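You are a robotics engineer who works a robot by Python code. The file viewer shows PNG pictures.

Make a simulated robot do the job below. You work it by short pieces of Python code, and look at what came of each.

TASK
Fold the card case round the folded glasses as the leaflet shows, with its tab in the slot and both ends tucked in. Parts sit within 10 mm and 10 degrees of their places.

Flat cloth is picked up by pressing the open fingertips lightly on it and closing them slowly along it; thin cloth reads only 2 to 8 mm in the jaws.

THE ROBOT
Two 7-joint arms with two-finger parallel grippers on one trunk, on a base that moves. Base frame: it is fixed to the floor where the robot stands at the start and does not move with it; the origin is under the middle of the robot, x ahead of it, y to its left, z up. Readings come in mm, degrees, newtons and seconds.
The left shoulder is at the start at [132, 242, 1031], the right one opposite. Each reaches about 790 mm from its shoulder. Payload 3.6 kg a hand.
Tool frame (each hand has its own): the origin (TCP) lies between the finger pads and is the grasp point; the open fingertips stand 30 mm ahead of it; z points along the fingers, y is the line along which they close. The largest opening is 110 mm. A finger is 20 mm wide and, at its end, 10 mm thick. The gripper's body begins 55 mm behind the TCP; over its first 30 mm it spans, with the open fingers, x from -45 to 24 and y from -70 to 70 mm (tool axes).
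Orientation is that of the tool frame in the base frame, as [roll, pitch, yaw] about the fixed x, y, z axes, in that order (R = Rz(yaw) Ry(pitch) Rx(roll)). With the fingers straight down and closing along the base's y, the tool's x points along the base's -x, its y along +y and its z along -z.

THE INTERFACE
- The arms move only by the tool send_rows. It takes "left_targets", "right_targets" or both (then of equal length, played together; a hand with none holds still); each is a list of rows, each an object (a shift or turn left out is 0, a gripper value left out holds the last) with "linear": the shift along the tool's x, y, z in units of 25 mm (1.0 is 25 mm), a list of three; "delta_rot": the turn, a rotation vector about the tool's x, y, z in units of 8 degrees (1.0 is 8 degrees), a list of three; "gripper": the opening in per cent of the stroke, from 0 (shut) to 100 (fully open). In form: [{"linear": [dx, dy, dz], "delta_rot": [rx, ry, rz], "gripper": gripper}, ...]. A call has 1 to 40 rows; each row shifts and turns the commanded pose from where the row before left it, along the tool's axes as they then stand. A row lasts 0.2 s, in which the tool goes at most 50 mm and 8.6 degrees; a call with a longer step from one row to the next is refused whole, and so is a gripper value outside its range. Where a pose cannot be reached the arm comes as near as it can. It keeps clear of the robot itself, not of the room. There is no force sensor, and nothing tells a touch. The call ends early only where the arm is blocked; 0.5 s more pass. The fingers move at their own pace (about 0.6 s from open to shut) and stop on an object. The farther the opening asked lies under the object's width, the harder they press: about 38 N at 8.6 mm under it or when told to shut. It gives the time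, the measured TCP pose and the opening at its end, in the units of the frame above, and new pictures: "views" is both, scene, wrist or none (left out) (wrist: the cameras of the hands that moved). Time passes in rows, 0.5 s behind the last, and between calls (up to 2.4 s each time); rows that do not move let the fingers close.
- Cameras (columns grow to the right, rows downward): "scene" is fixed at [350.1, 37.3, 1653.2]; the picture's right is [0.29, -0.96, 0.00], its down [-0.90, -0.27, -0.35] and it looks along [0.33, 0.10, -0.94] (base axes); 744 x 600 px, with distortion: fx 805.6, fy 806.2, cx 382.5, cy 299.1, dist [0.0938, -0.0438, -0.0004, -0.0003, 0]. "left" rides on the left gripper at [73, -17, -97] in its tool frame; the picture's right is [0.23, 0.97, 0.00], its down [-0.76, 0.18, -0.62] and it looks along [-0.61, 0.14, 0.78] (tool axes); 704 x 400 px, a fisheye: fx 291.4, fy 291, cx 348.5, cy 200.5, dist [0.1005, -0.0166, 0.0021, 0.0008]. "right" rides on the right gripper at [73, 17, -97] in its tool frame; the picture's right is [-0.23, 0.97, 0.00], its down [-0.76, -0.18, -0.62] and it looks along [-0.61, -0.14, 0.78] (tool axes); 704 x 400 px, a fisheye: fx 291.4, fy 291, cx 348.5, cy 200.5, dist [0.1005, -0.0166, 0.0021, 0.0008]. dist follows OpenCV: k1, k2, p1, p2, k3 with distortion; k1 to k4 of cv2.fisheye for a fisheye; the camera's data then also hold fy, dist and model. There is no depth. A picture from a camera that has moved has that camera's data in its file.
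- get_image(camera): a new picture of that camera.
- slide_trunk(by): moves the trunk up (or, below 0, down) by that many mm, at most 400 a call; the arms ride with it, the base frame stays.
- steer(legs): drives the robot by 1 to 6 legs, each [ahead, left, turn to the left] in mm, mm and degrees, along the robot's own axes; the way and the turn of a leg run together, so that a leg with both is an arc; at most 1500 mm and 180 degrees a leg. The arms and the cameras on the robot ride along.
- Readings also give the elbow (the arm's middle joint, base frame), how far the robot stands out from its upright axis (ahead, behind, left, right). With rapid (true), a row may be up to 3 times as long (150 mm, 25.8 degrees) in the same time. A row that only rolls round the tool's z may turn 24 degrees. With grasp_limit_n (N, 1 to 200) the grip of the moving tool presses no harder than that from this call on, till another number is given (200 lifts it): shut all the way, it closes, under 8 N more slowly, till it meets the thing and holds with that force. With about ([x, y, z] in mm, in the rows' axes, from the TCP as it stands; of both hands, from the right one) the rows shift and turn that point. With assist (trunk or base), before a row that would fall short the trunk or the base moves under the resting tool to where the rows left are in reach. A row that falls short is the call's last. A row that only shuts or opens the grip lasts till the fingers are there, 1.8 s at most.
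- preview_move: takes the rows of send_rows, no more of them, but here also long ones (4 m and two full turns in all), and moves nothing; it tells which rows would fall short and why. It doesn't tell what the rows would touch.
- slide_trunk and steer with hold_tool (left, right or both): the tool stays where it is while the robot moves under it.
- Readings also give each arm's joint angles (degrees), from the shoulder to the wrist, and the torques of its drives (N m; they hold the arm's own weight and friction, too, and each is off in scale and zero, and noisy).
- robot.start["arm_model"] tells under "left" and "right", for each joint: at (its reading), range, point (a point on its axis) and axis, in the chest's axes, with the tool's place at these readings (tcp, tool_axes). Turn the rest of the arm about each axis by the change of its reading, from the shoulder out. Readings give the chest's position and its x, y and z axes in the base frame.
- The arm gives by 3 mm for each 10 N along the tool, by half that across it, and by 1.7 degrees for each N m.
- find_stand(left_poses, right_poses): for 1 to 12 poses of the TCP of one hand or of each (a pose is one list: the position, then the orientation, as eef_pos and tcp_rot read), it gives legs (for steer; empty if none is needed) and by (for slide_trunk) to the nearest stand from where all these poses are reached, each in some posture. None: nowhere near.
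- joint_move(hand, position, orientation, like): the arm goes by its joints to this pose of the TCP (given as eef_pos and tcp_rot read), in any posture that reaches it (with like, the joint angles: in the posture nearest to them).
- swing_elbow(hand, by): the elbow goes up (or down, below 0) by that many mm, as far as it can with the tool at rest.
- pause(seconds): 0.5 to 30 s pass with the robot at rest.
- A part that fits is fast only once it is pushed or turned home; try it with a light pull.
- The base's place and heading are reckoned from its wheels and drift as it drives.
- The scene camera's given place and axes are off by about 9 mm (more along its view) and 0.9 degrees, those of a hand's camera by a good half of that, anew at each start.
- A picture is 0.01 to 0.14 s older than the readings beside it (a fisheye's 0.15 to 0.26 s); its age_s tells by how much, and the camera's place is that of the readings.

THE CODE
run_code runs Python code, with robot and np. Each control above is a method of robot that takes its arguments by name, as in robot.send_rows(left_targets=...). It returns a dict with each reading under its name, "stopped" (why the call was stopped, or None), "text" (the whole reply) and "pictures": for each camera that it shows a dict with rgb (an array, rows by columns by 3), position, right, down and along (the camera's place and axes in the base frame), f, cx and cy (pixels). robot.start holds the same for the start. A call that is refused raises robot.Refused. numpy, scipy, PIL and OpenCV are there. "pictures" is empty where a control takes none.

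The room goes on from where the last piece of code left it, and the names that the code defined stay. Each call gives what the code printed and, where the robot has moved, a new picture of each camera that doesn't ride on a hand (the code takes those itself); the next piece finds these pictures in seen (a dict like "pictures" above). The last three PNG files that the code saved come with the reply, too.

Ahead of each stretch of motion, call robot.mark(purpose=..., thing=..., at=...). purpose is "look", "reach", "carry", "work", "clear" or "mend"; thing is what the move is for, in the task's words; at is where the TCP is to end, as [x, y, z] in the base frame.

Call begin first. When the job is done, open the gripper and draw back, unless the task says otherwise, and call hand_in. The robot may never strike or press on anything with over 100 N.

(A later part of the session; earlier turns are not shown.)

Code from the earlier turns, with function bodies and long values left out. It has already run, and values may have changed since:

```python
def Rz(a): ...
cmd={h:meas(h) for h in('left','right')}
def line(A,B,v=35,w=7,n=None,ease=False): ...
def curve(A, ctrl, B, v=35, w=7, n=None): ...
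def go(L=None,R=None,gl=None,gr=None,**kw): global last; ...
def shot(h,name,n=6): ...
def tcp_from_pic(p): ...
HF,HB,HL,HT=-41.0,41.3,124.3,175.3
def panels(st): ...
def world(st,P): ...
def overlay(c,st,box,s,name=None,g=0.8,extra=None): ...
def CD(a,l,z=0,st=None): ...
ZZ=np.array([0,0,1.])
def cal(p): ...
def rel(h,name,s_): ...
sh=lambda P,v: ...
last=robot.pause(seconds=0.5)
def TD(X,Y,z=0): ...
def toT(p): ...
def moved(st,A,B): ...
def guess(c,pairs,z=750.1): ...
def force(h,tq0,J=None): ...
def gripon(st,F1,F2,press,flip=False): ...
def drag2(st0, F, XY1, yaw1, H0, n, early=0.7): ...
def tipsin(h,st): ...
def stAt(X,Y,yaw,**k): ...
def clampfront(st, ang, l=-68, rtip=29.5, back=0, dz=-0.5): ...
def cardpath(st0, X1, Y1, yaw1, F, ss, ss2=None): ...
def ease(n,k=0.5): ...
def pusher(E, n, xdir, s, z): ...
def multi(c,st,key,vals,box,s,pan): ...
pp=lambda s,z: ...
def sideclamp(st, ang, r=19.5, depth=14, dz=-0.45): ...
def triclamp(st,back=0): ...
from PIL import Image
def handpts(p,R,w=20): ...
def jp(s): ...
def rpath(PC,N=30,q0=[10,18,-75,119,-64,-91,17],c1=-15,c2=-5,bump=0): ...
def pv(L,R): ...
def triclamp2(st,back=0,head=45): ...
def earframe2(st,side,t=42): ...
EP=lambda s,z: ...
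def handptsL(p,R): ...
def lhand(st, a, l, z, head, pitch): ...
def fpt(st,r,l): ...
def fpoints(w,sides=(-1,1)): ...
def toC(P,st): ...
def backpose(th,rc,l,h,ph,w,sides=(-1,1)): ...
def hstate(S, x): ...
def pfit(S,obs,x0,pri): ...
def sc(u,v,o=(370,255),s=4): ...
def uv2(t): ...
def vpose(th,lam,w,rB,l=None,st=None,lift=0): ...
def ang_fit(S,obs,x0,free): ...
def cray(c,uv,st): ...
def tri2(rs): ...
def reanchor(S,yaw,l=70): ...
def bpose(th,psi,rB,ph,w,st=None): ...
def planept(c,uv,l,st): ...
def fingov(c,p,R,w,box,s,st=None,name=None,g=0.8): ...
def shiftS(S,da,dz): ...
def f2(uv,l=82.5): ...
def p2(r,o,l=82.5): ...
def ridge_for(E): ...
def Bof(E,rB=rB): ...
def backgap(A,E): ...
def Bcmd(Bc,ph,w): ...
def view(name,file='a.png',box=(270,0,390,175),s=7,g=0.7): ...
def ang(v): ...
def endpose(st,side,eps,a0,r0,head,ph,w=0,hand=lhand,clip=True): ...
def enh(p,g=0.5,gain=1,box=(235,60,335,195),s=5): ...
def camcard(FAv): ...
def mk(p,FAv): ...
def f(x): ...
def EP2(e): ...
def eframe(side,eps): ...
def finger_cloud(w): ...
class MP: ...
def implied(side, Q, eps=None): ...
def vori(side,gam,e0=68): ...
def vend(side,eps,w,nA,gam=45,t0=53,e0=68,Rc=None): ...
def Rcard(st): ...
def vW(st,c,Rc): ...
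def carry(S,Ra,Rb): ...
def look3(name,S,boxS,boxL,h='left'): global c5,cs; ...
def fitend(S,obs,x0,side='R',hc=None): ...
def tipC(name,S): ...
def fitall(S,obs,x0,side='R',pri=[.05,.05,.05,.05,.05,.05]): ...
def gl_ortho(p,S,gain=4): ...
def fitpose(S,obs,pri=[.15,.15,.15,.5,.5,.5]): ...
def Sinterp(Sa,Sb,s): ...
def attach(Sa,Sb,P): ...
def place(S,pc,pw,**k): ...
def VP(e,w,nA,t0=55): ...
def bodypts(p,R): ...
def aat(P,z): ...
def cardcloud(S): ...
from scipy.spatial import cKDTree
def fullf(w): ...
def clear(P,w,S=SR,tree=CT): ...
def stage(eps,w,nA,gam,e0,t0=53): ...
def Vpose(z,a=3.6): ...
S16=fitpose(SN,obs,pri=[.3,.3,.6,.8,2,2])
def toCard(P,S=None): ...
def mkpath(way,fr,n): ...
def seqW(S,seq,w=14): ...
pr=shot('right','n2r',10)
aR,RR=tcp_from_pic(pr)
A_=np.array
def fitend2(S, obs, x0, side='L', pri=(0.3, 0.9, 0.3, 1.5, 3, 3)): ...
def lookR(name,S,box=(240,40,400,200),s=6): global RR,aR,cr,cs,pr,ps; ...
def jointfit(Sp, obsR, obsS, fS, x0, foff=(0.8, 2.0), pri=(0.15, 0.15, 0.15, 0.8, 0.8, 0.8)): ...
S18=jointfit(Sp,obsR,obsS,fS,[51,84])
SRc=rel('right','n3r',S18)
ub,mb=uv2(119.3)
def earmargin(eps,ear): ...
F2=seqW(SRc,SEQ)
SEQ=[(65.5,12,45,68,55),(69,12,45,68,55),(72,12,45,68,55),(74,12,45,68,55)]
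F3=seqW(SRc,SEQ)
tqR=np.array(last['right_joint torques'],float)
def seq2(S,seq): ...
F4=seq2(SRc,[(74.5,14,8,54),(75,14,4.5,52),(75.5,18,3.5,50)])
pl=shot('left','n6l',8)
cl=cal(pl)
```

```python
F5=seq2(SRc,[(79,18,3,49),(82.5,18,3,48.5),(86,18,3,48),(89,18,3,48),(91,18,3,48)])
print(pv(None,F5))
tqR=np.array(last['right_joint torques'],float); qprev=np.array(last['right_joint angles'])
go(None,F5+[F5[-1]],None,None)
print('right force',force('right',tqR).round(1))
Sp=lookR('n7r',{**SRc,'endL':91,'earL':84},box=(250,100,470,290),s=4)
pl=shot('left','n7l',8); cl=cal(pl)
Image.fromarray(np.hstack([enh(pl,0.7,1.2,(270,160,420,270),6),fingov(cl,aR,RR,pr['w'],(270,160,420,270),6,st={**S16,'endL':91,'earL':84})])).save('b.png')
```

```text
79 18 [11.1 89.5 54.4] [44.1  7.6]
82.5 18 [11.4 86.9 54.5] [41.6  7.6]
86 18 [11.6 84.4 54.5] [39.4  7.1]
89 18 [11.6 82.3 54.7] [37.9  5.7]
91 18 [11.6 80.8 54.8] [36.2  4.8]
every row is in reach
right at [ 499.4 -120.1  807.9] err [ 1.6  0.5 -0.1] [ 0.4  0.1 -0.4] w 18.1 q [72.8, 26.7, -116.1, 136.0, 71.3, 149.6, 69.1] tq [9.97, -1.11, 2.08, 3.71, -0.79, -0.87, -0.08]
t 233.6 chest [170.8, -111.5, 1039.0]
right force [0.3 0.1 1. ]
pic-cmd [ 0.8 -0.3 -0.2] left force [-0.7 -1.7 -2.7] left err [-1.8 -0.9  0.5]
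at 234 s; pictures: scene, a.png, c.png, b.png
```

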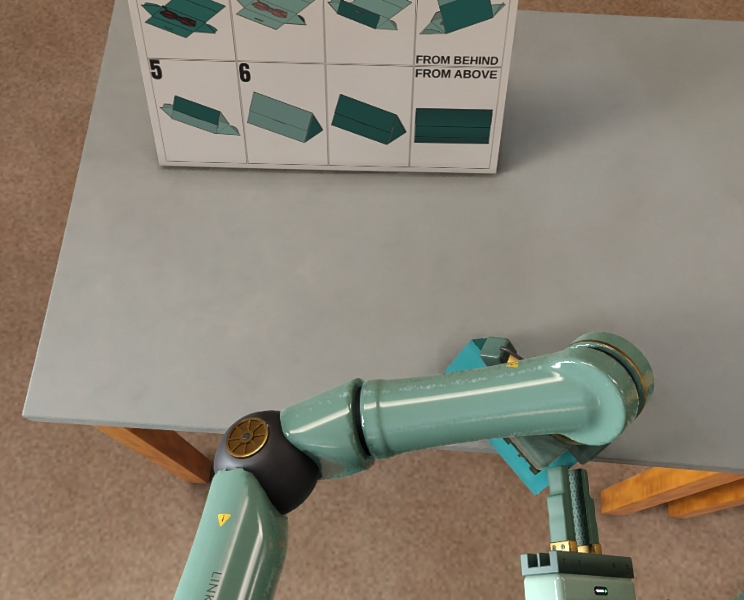

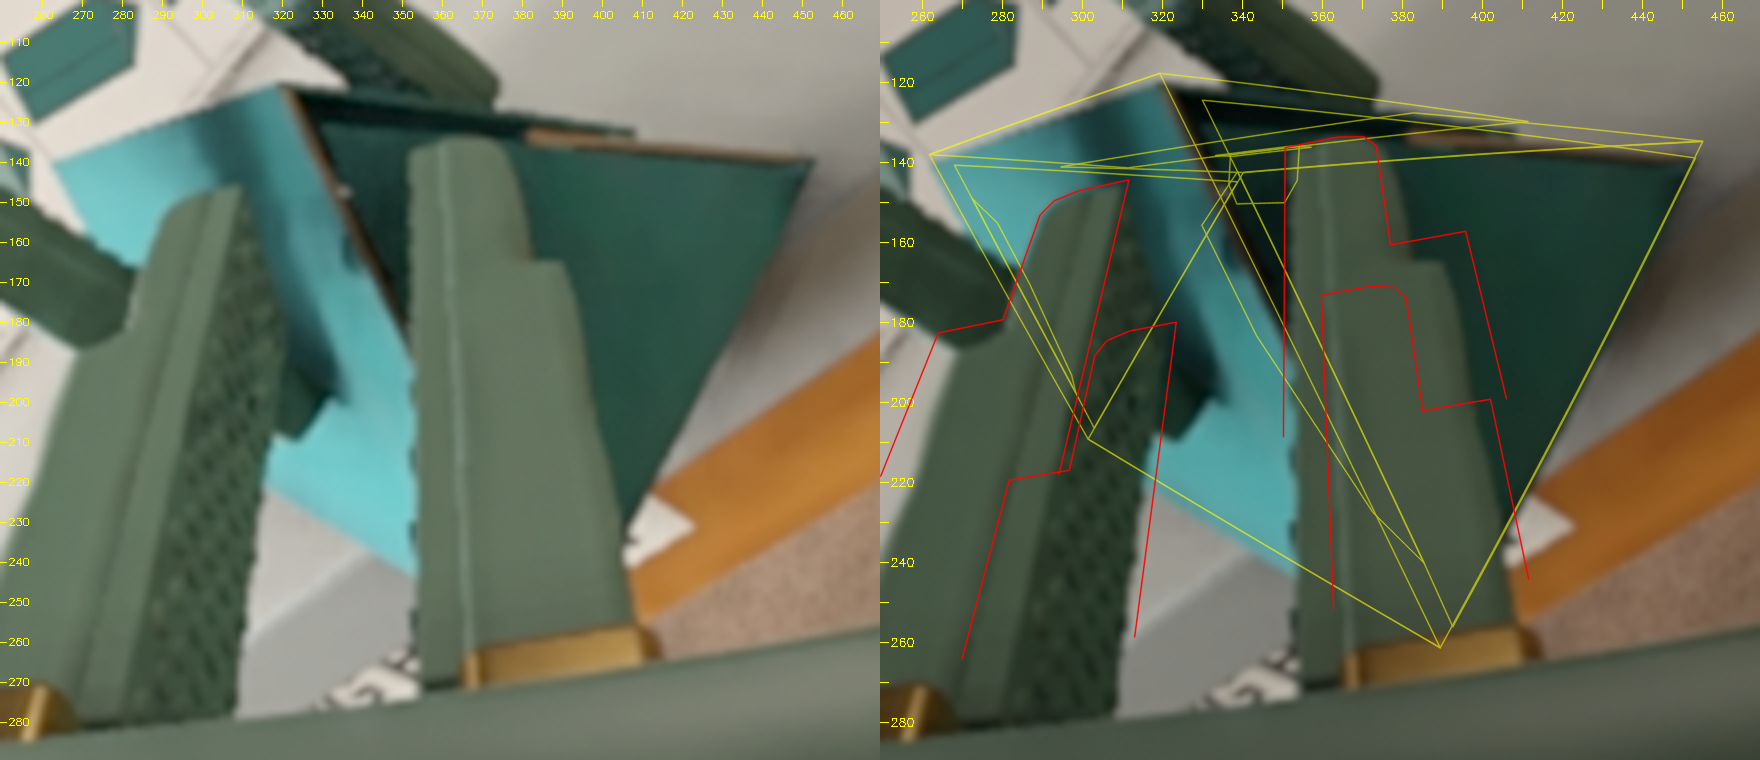

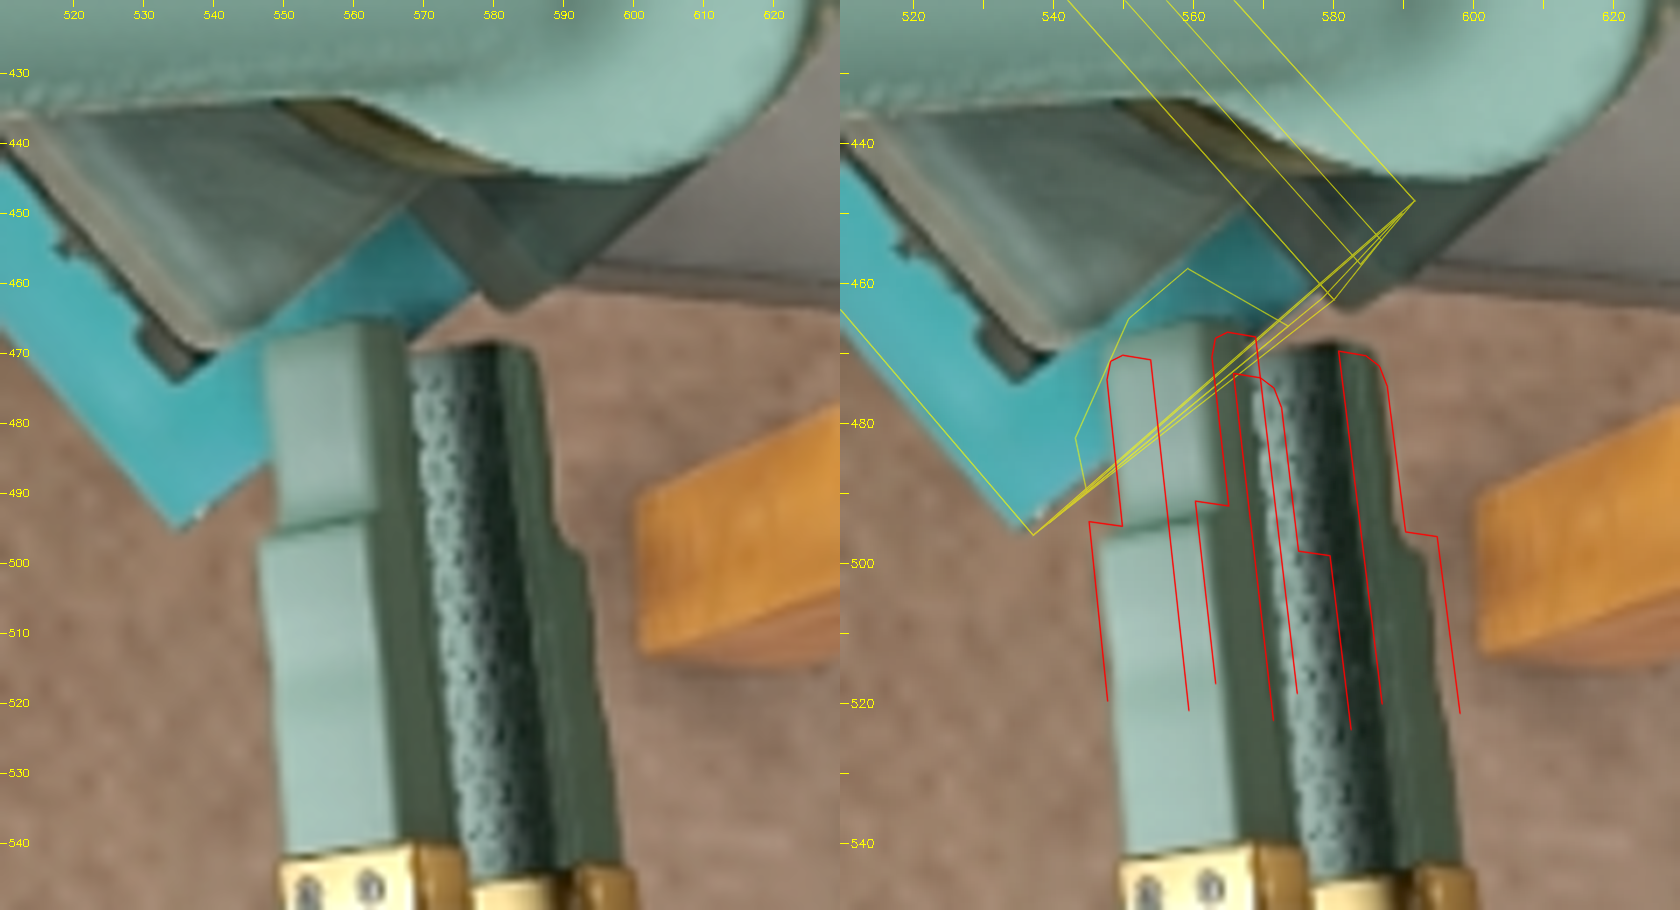

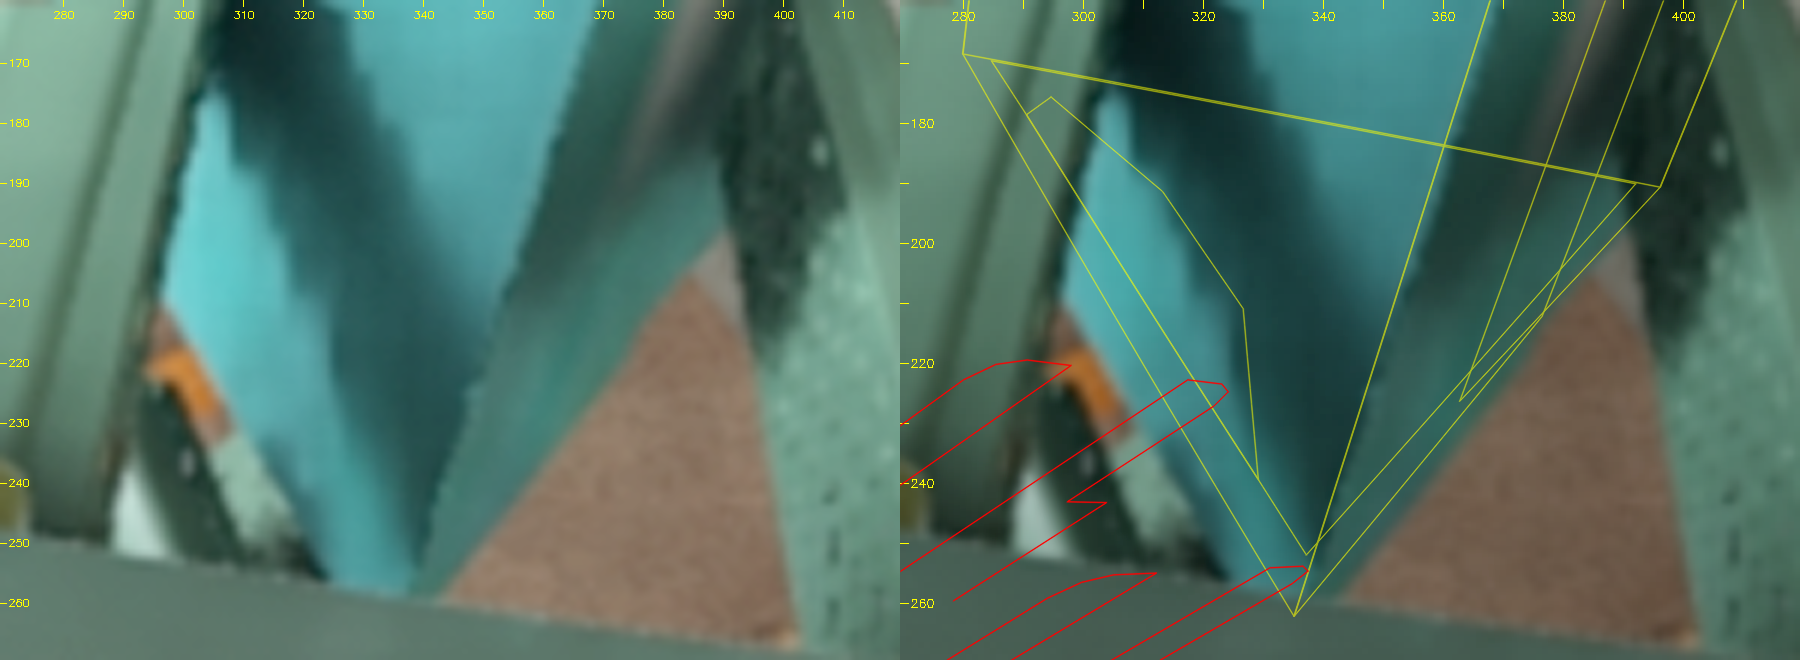

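```python
F6=seq2(SRc,[(92.5,18,3,48),(94,18,3,48)])
go(None,F6+[F6[-1]],None,None)
print('right force',force('right',tqR).round(1))
Sp=lookR('n8r',{**SRc,'endL':94,'earL':84},box=(290,100,470,220),s=5)
Image.fromarray(enh(pr,0.45,1.5,(300,105,400,200),12)).save('b.png')
```

```text
92.5 18 [11.6 79.7 54.9] [34.8  4.2]
94 18 [11.6 78.7 55. ] [33.4  3.5]
right at [ 500.6 -119.   808.6] err [ 1.6 -0.1  0.5] [ 0.4 -0.  -0.4] w 18.2 q [71.4, 27.1, -114.5, 135.8, 72.8, 146.8, 70.2] tq [8.93, -2.23, 2.36, 3.76, -0.8, -0.89, -0.11]
t 234.4 chest [170.8, -111.5, 1038.7]
right force [-0.8  1.4  0.6]
pic-cmd [ 0.2 -0.9  0.6] left force [-1.4 -1.9 -2.2] left err [-1.9 -1.   0.5]
at 234 s; pictures: scene, a.png, c.png, b.png
```

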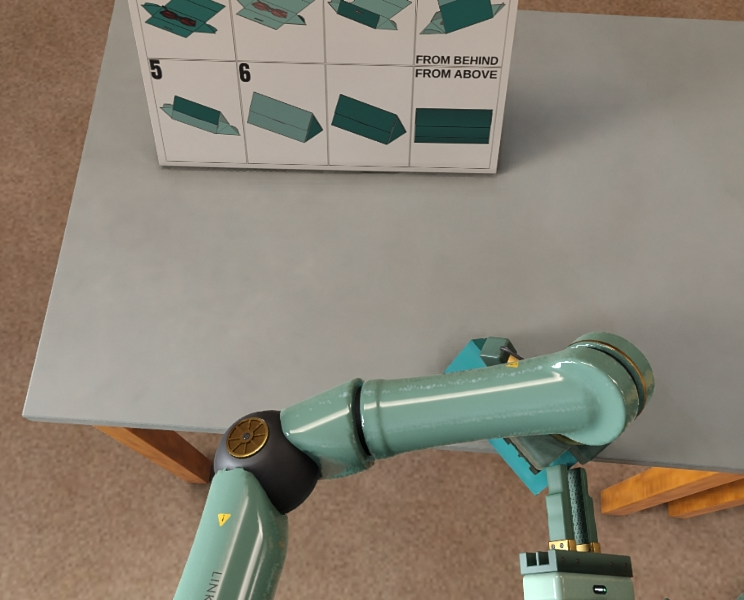

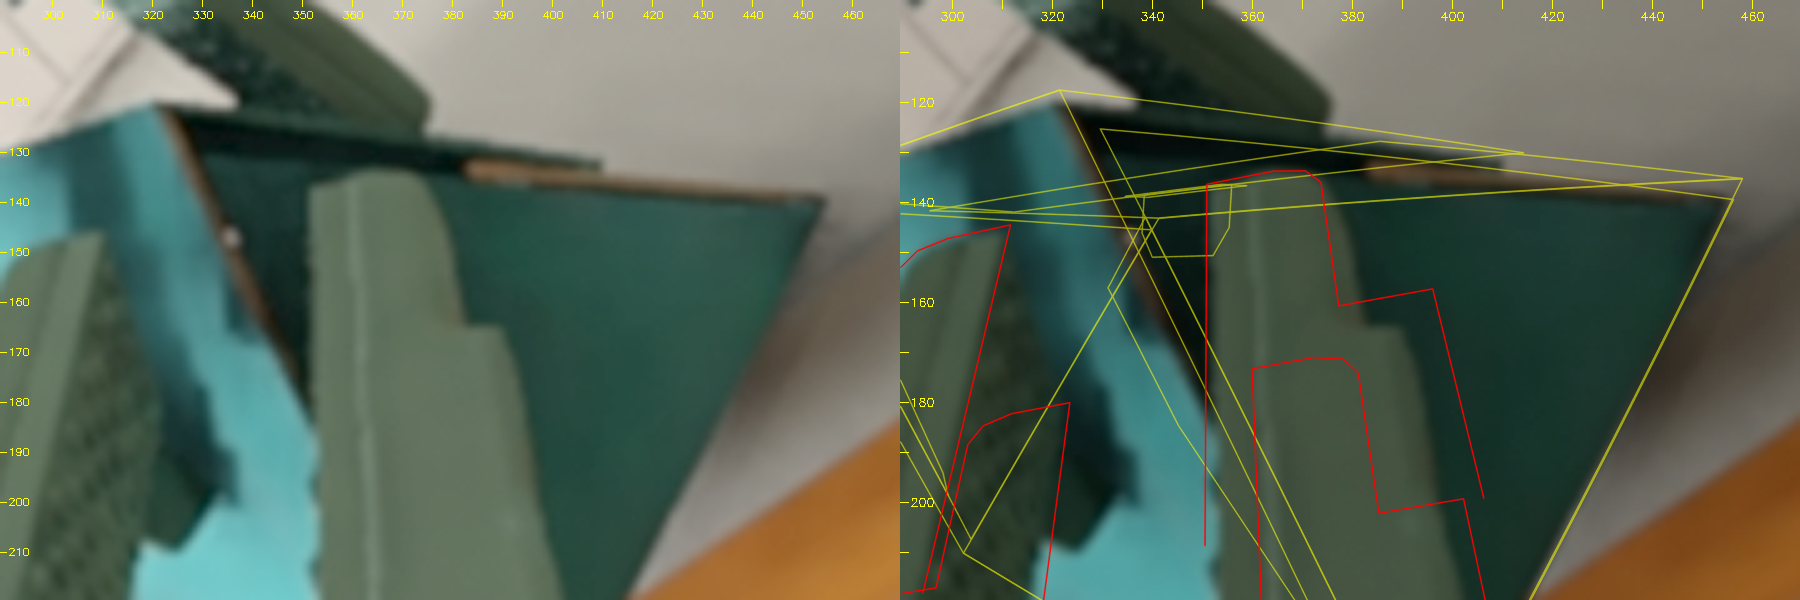

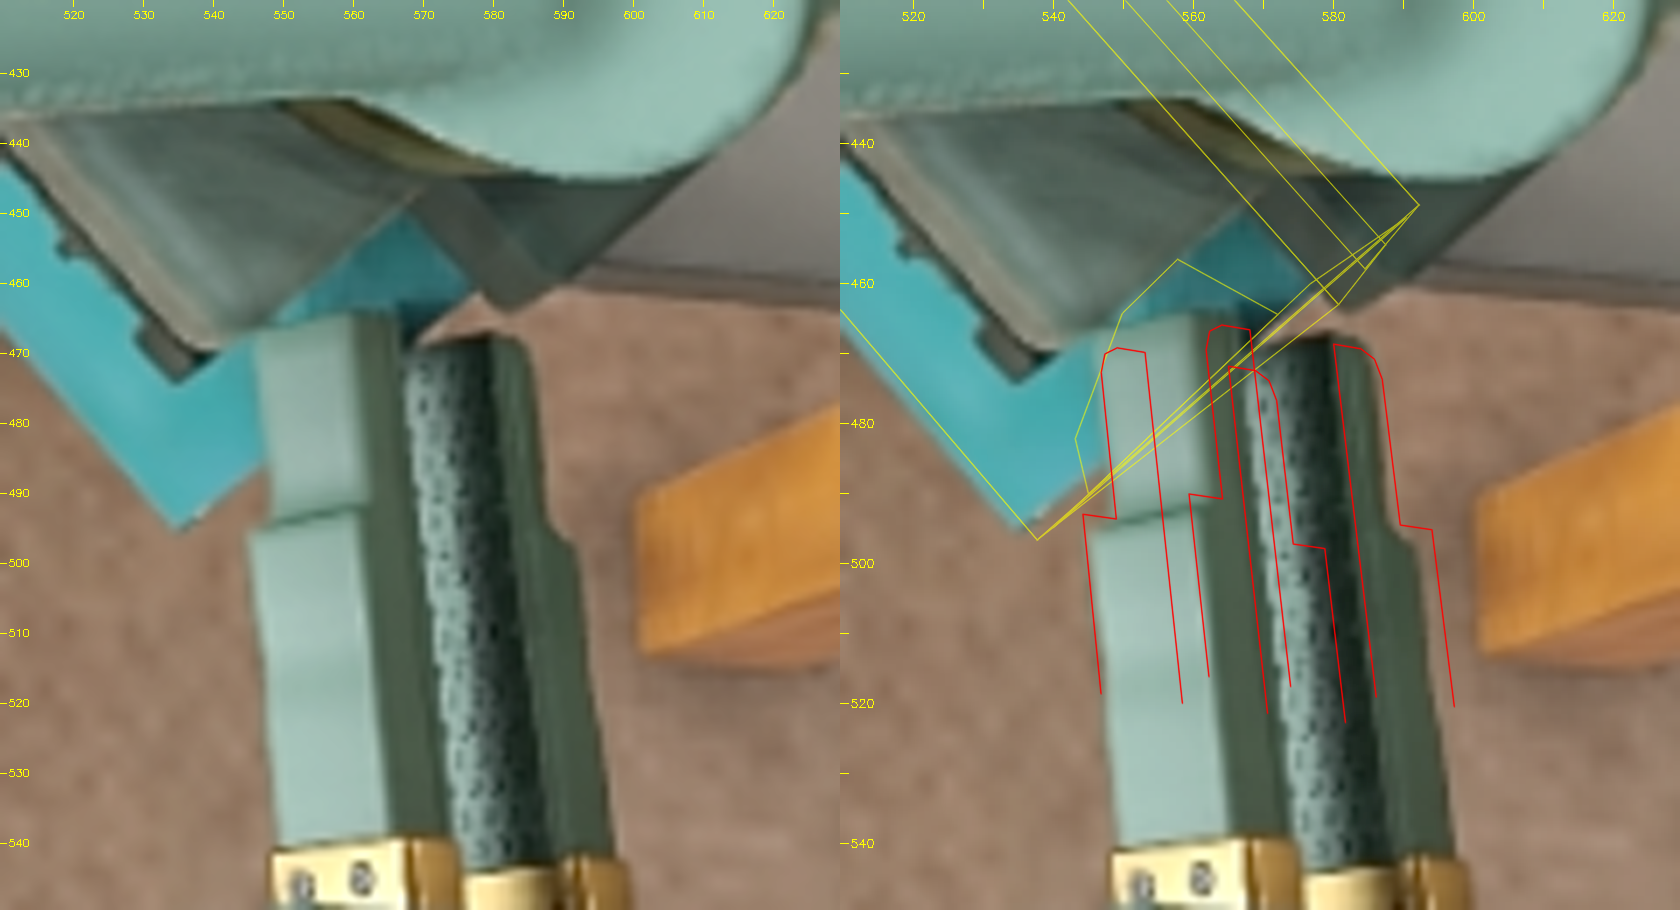

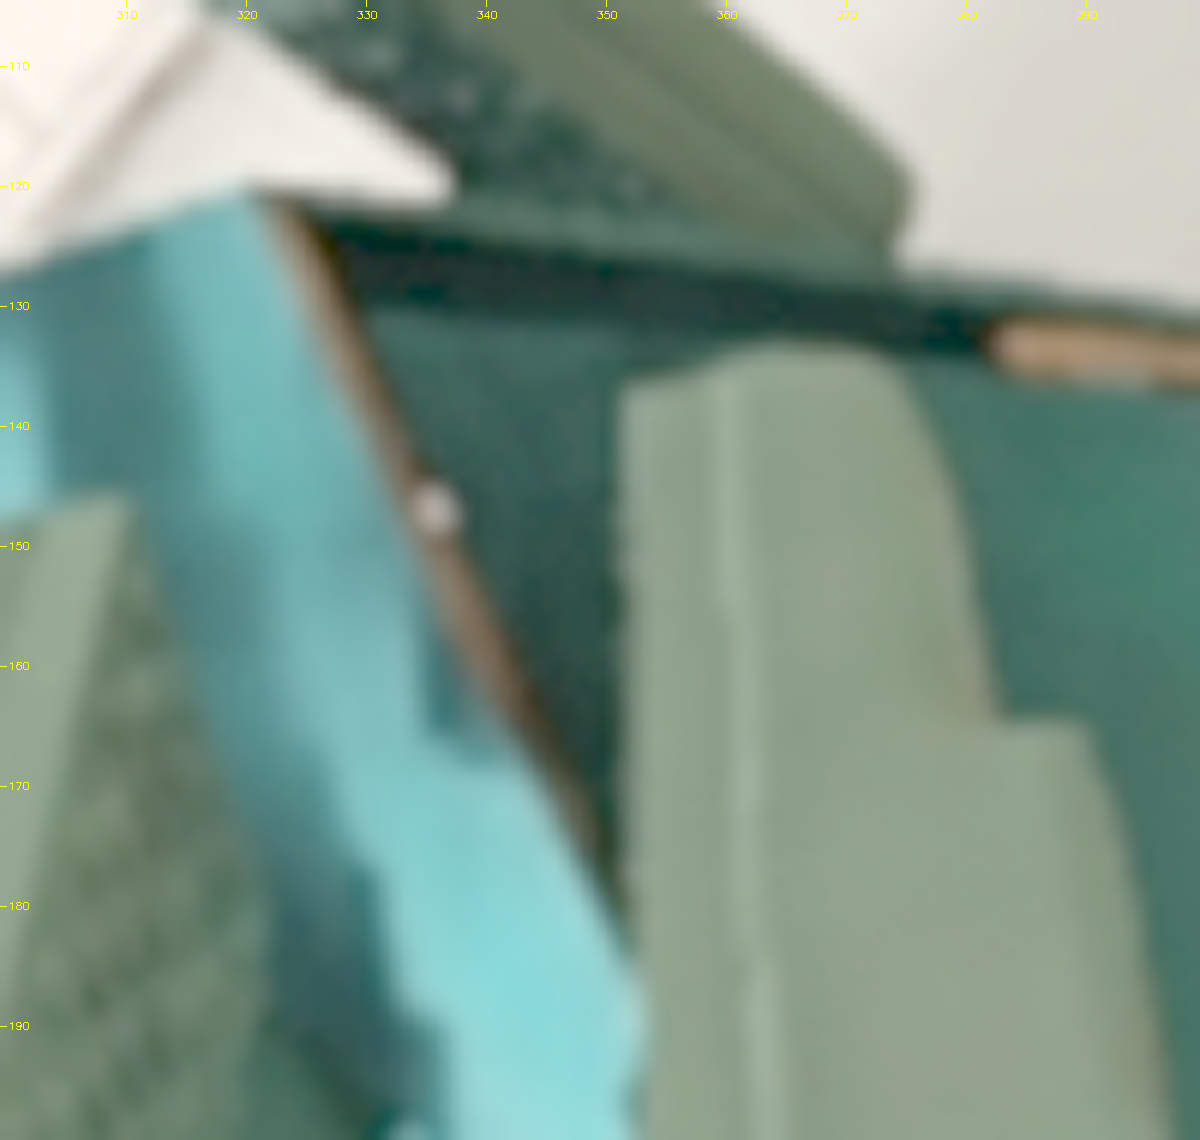

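```python
P0=cmd['right']; dl=CD(0,1,0,SRc)
B=[sh(P0,dl*d) for d in (2.5,5.5,9,9)]
robot.mark(purpose='clear',thing='near end of the card case (let go, check that it holds)',at=B[-1][0].round().tolist())
go(None,B,None,None)
Sp=lookR('n9r',{**SRc,'endL':91,'earL':84},box=(290,100,470,220),s=5)
Image.fromarray(enh(pr,0.45,1.5,(290,105,390,200),12)).save('b.png')
```

```text
right at [ 497.2 -121.7  809.3] err [3.3 4.6 1.2] [ 0.5 -0.1 -0.1] w 18.1 q [75.0, 25.9, -118.6, 136.5, 67.8, 154.7, 66.4] tq [8.8, -0.49, 2.25, 3.35, -0.66, -0.73, -0.18]
t 235.6 chest [171.0, -111.4, 1038.5]
pic-cmd [3.4 3.4 1.7] left force [-0.1 -1.6 -3.2] left err [-2.  -1.2  0.5]
at 236 s; pictures: scene, a.png, c.png, b.png
```

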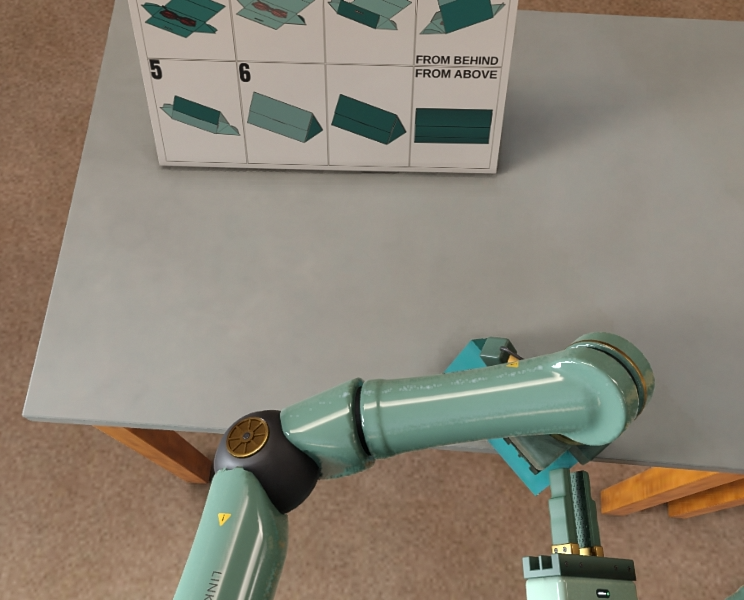

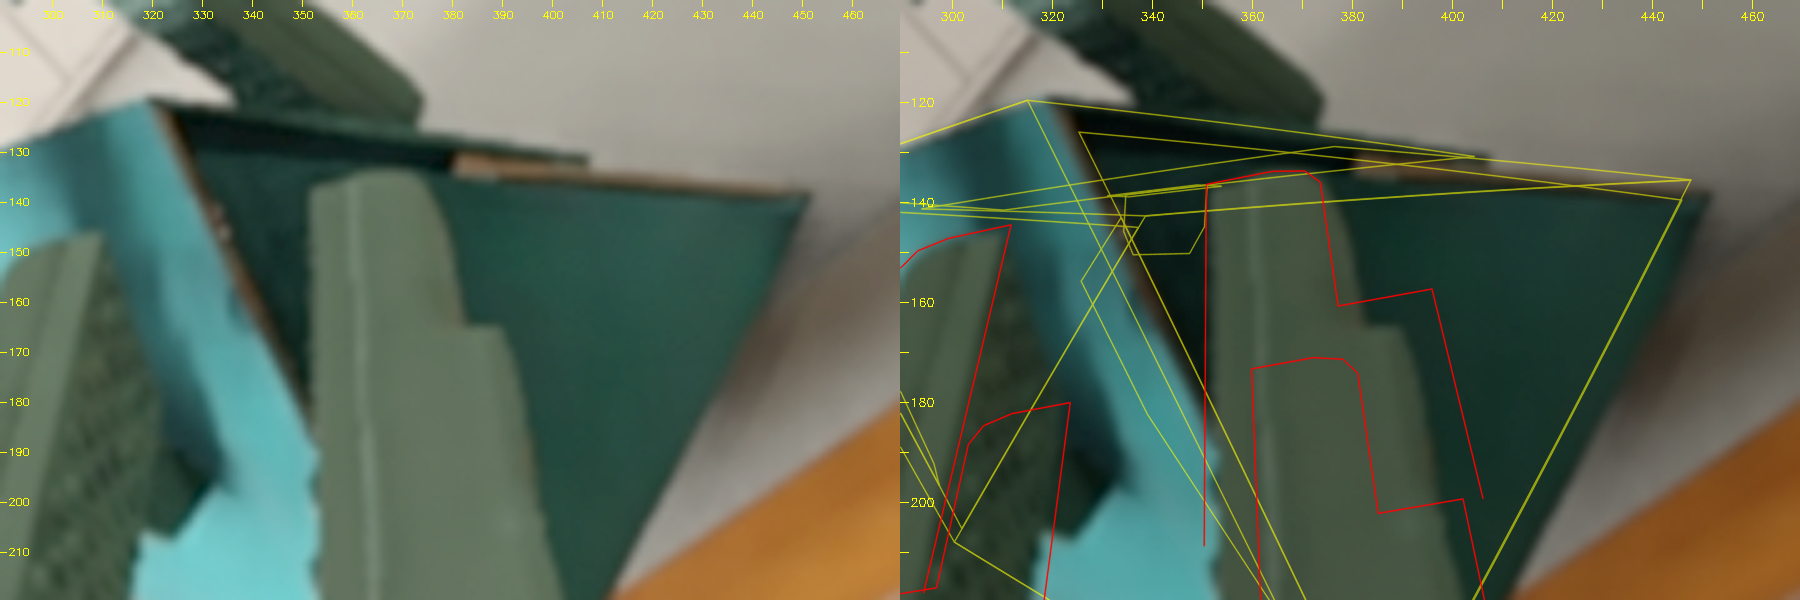

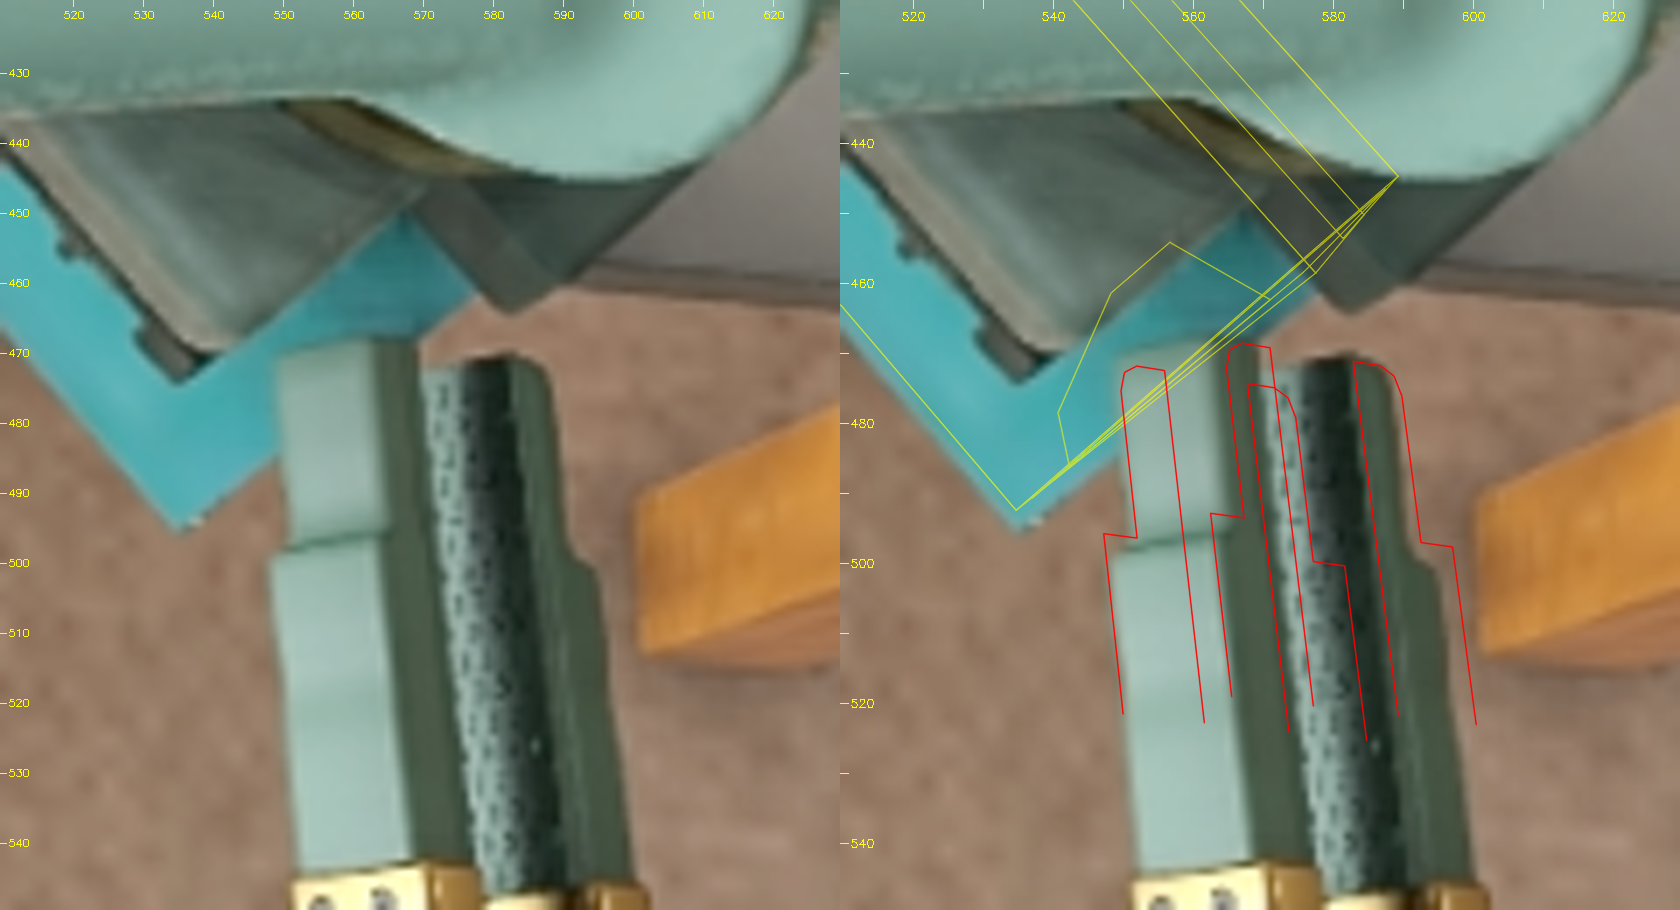

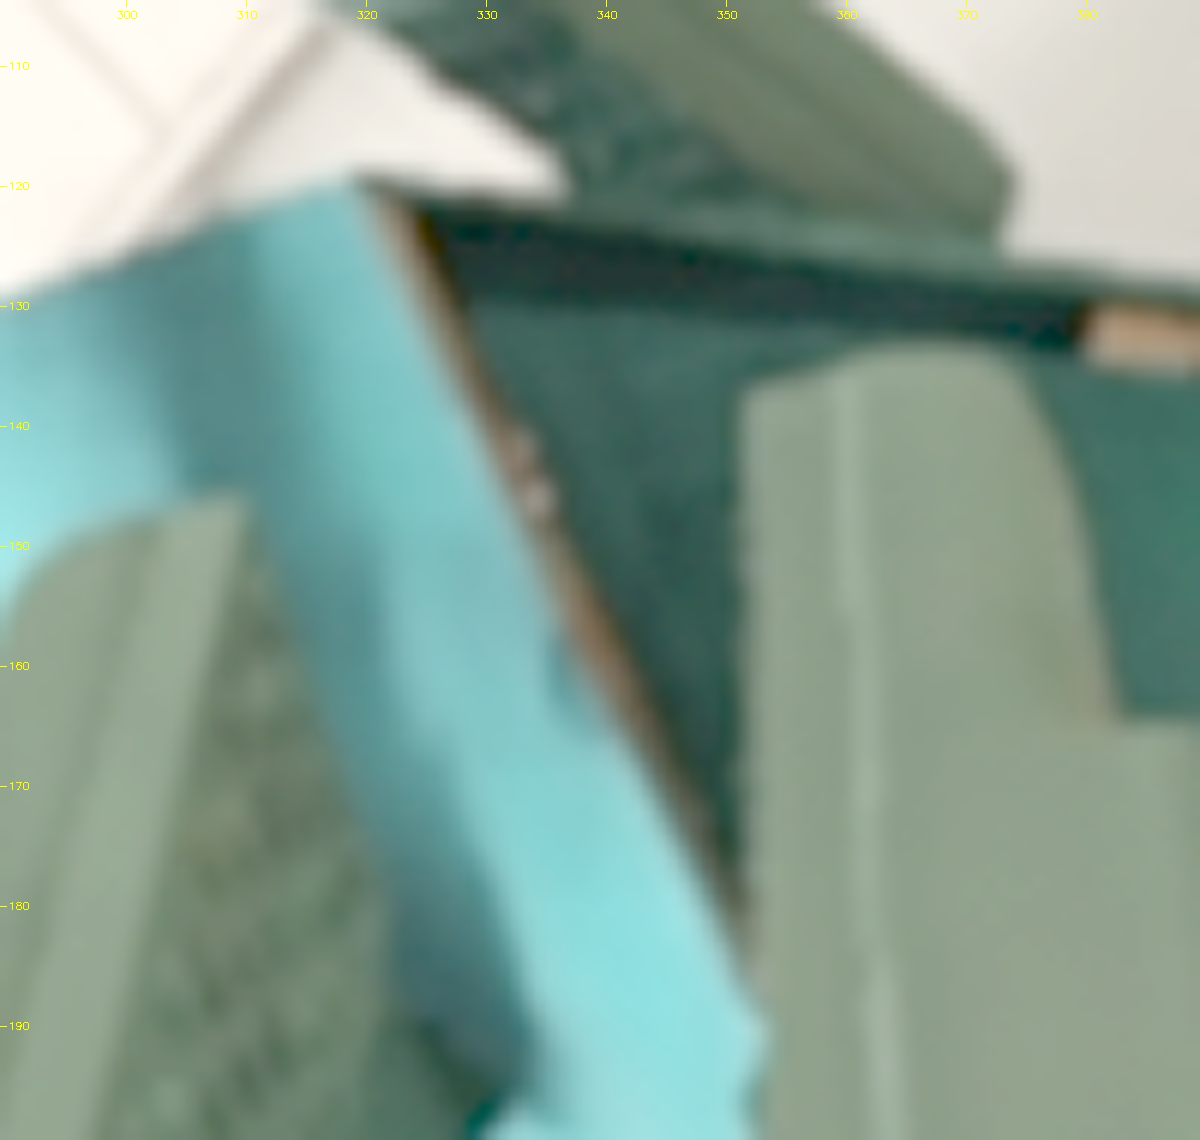

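```python
LA=cmd['left']; dax=-CD(0,1,0,S16)
n=12; ss=np.arange(1,n+1)/n; ss=0.5-0.5*np.cos(np.pi*ss)
L=[sh(LA,dax*80*s-ZZ*0.9*min(1,(i+1)/2)) for i,s in enumerate(ss)]
print(pv(L,None))
S19=dict(S16); S19['x']+=dax[0]*80; S19['y']+=dax[1]*80
print(np.array([toT(p) for p in world(S19,panels(S19)['floor'])]).round())
robot.mark(purpose='carry',thing='card case (slide it fully onto the table)',at=L[-1][0].round().tolist())
go(L+[L[-1]],None,None,None)
pr=shot('right','n10r',10); cr=cal(pr); pl=shot('left','n10l',8); cl=cal(pl); aL,RL=tcp_from_pic(pl)
S19.update(endL=92,earL=85)
Image.fromarray(np.hstack([enh(pr,0.6,1.2,(240,80,420,240),5),overlay(cr,S19,(240,80,420,240),5)])).save('a.png')
Image.fromarray(fingov(cl,aL,RL,pl['w'],(240,0,500,280),4,st=S19)).save('b.png')
```

```text
every row is in reach
[[ 69. -56.  -0.]
 [ 13.   4.  -0.]
 [133. 117.  -1.]
 [190.  57.  -1.]]
left at [603.1 -17.5 814.3] err [-1.3 -1.7  1. ] [-0.4 -0.  -0.2] w 44.2 q [85.9, 4.8, -64.1, 82.3, 117.0, -139.2, -15.4] tq [13.96, -0.68, 4.34, 1.91, -0.38, -0.34, 0.03]
t 238.3 chest [170.9, -111.5, 1038.2]
at 238 s; pictures: scene, a.png, b.png
```

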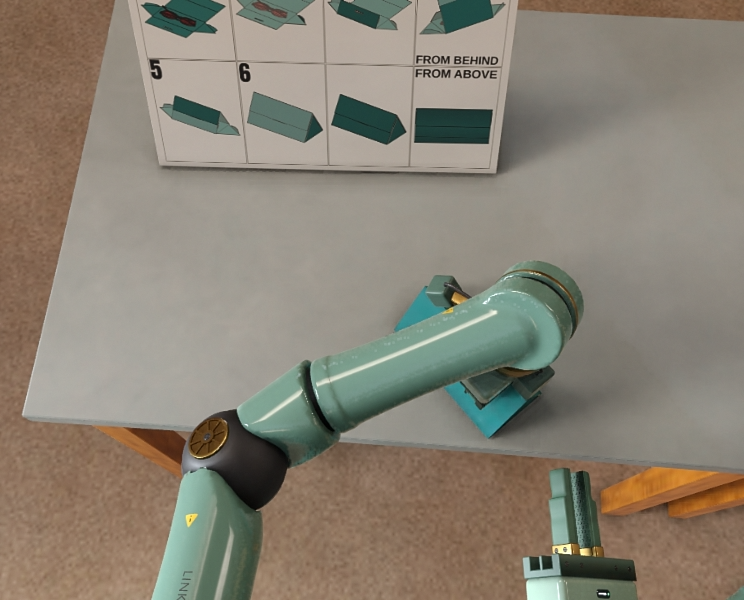

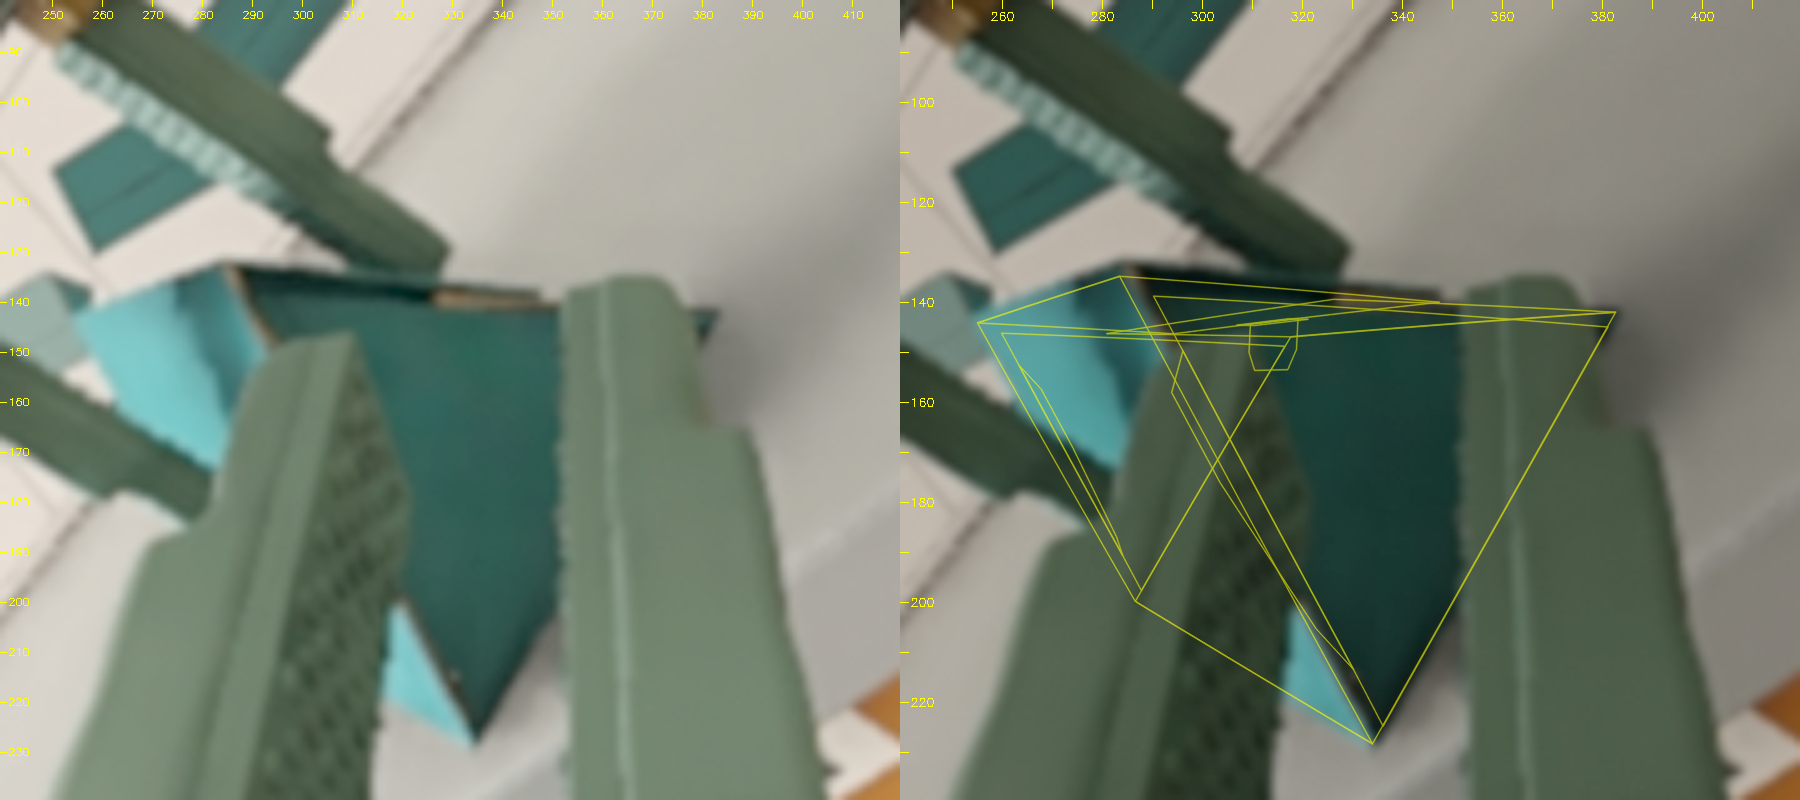

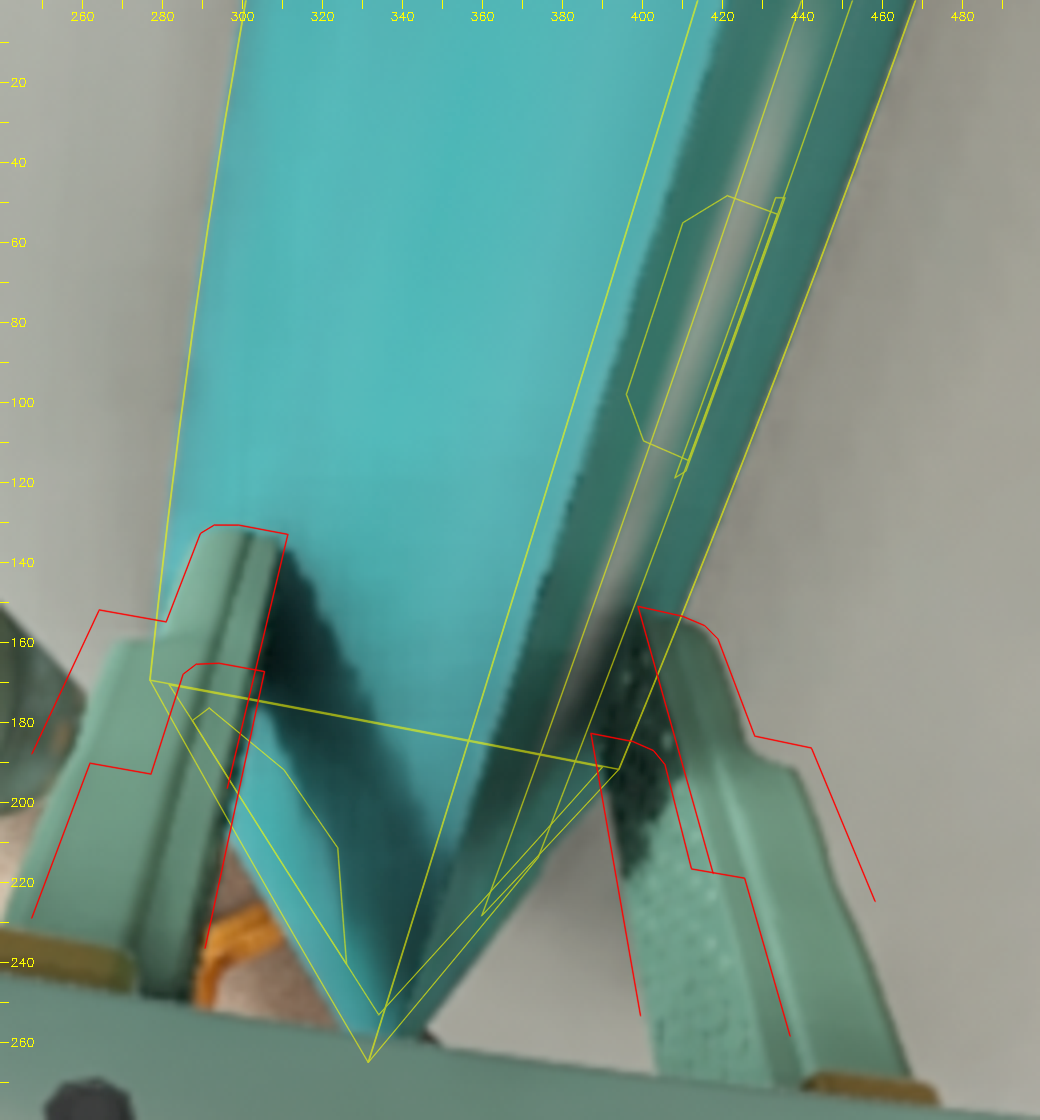

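```python
LA=cmd['left']; RA_=cmd['right']
LB=sh(LA,TD(-10,220,130))
L=curve(LA,[LA[0]+ZZ*70,LA[0]+ZZ*130+TD(0,30,0)],LB,n=12)
RB_=sh(RA_,TD(12,-130,50))
R=line(RA_,RB_,n=12,ease=True)
print(pv(L,R))
print([toC(P[0]+30*P[1][:,2],S19).round() for P in L[:7]])
ok='every row' in pv(L,R)
if ok:
    robot.mark(purpose='clear',thing='card case',at=LB[0].round().tolist())
    go(L+[L[-1]],R+[R[-1]],[44,60,85]+[110]*10,[18,40,80]+[110]*10)
    pr=shot('right','n11r',10); cr=cal(pr); pl=shot('left','n11l',10); cl=cal(pl); ps=shot('scene','n11s',8); cs=cal(ps)
    Image.fromarray(enh(pr,0.7,1.1,(0,0,704,400),2)).save('a.png')
    Image.fromarray(enh(pl,0.7,1.1,(0,0,704,400),2)).save('b.png')
    Image.fromarray(np.hstack([enh(ps,0.8,1,(380,265,560,450),5),overlay(cs,S19,(380,265,560,450),5)])).save('c.png')
```

```text
right hand would fall short: row 6, 7, 8, 9, 10, 11, 12 (row 6: joint 4 at its end (1 is at the shoulder); short by 16.0 mm and 0.0 degrees; the last pose is in reach with the trunk moved by 50.0 mm; with assist the robot looks fo
[array([ 2., 41., 48.]), array([ 4., 39., 68.]), array([ 9., 35., 90.]), array([ 20.,  25., 113.]), array([ 38.,  10., 131.]), array([ 59.,  -9., 145.]), array([ 81., -28., 153.])]
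at 238 s; pictures: scene
```

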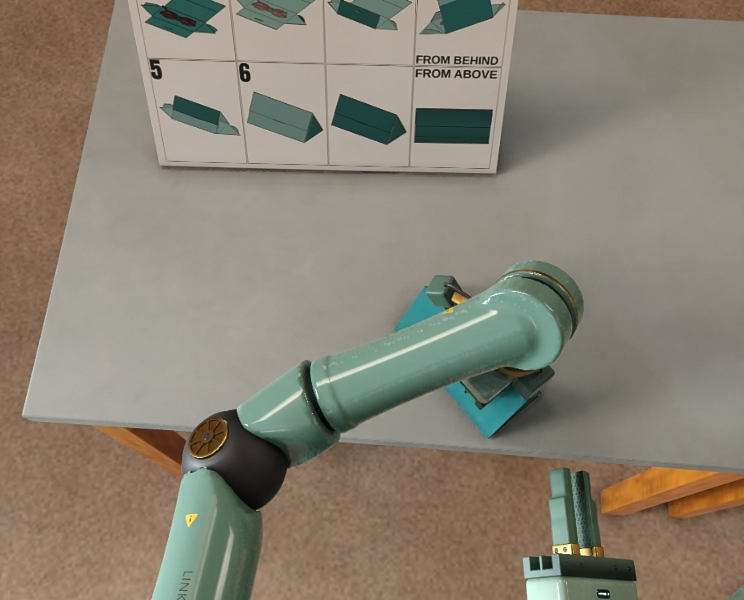

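```python
for d,yw in (((10,-90,0),22),((20,-90,0),28),((10,-70,-10),22)):
    RB_=(RA_[0]+TD(*d),Rz(yw)@RA_[1]); R=line(RA_,RB_,n=12,ease=True); t=pv(L,R); print(d,yw,t[:110])
    if 'every row' in t: break
F,Bd=fullf(110)
for P in (R[3],R[-1]):
    Q=np.array([toT(p) for p in P[0]+np.vstack([F,Bd])@P[1].T]); print('table clearance',np.hypot(np.maximum(-Q[:,0],0),np.maximum(Q[:,2],0)).min().round(), clear(P,110,S19,cKDTree(cardcloud(S19))))
if 'every row' in t:
    robot.mark(purpose='clear',thing='card case',at=LB[0].round().tolist())
    go(L+[L[-1]],R+[R[-1]],[44,60,85]+[110]*10,[18,40,80]+[110]*10)
    pr=shot('right','n11r',10); cr=cal(pr); pl=shot('left','n11l',10); cl=cal(pl); ps=shot('scene','n11s',8); cs=cal(ps)
    Image.fromarray(enh(pr,0.7,1.1,(0,0,704,400),2)).save('a.png')
    Image.fromarray(enh(pl,0.7,1.1,(0,0,704,400),2)).save('b.png')
    Image.fromarray(np.hstack([enh(ps,0.8,1,(380,265,560,450),5),overlay(cs,S19,(380,265,560,450),5)])).save('c.png')
```

```text
(10, -90, 0) 22 every row is in reach
table clearance 26.0 [np.float64(83.2), np.float64(159.4)]
table clearance 13.0 [np.float64(122.0), np.float64(203.1)]
left at [543.2 197.5 942.2] err [-2.7  1.  -1.1] [ 0.1 -0.1 -0.1] w 109.5 q [109.2, 43.5, -72.9, 101.2, 145.8, -136.9, -26.4] tq [14.8, -1.16, 6.03, 0.01, 0.07, -0.03, 0.11]
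right at [ 527.7 -207.6  808.9] err [4.1 4.3 0.8] [ 0.3 -0.   0.1] w 109.7 q [100.8, 56.7, -146.7, 141.7, 90.4, 92.3, 128.9] tq [8.67, 0.28, 1.21, 3.15, -0.62, 0.12, -0.18]
t 241.3 chest [170.9, -111.4, 1038.8]
at 241 s; pictures: scene, a.png, b.png, c.png
```

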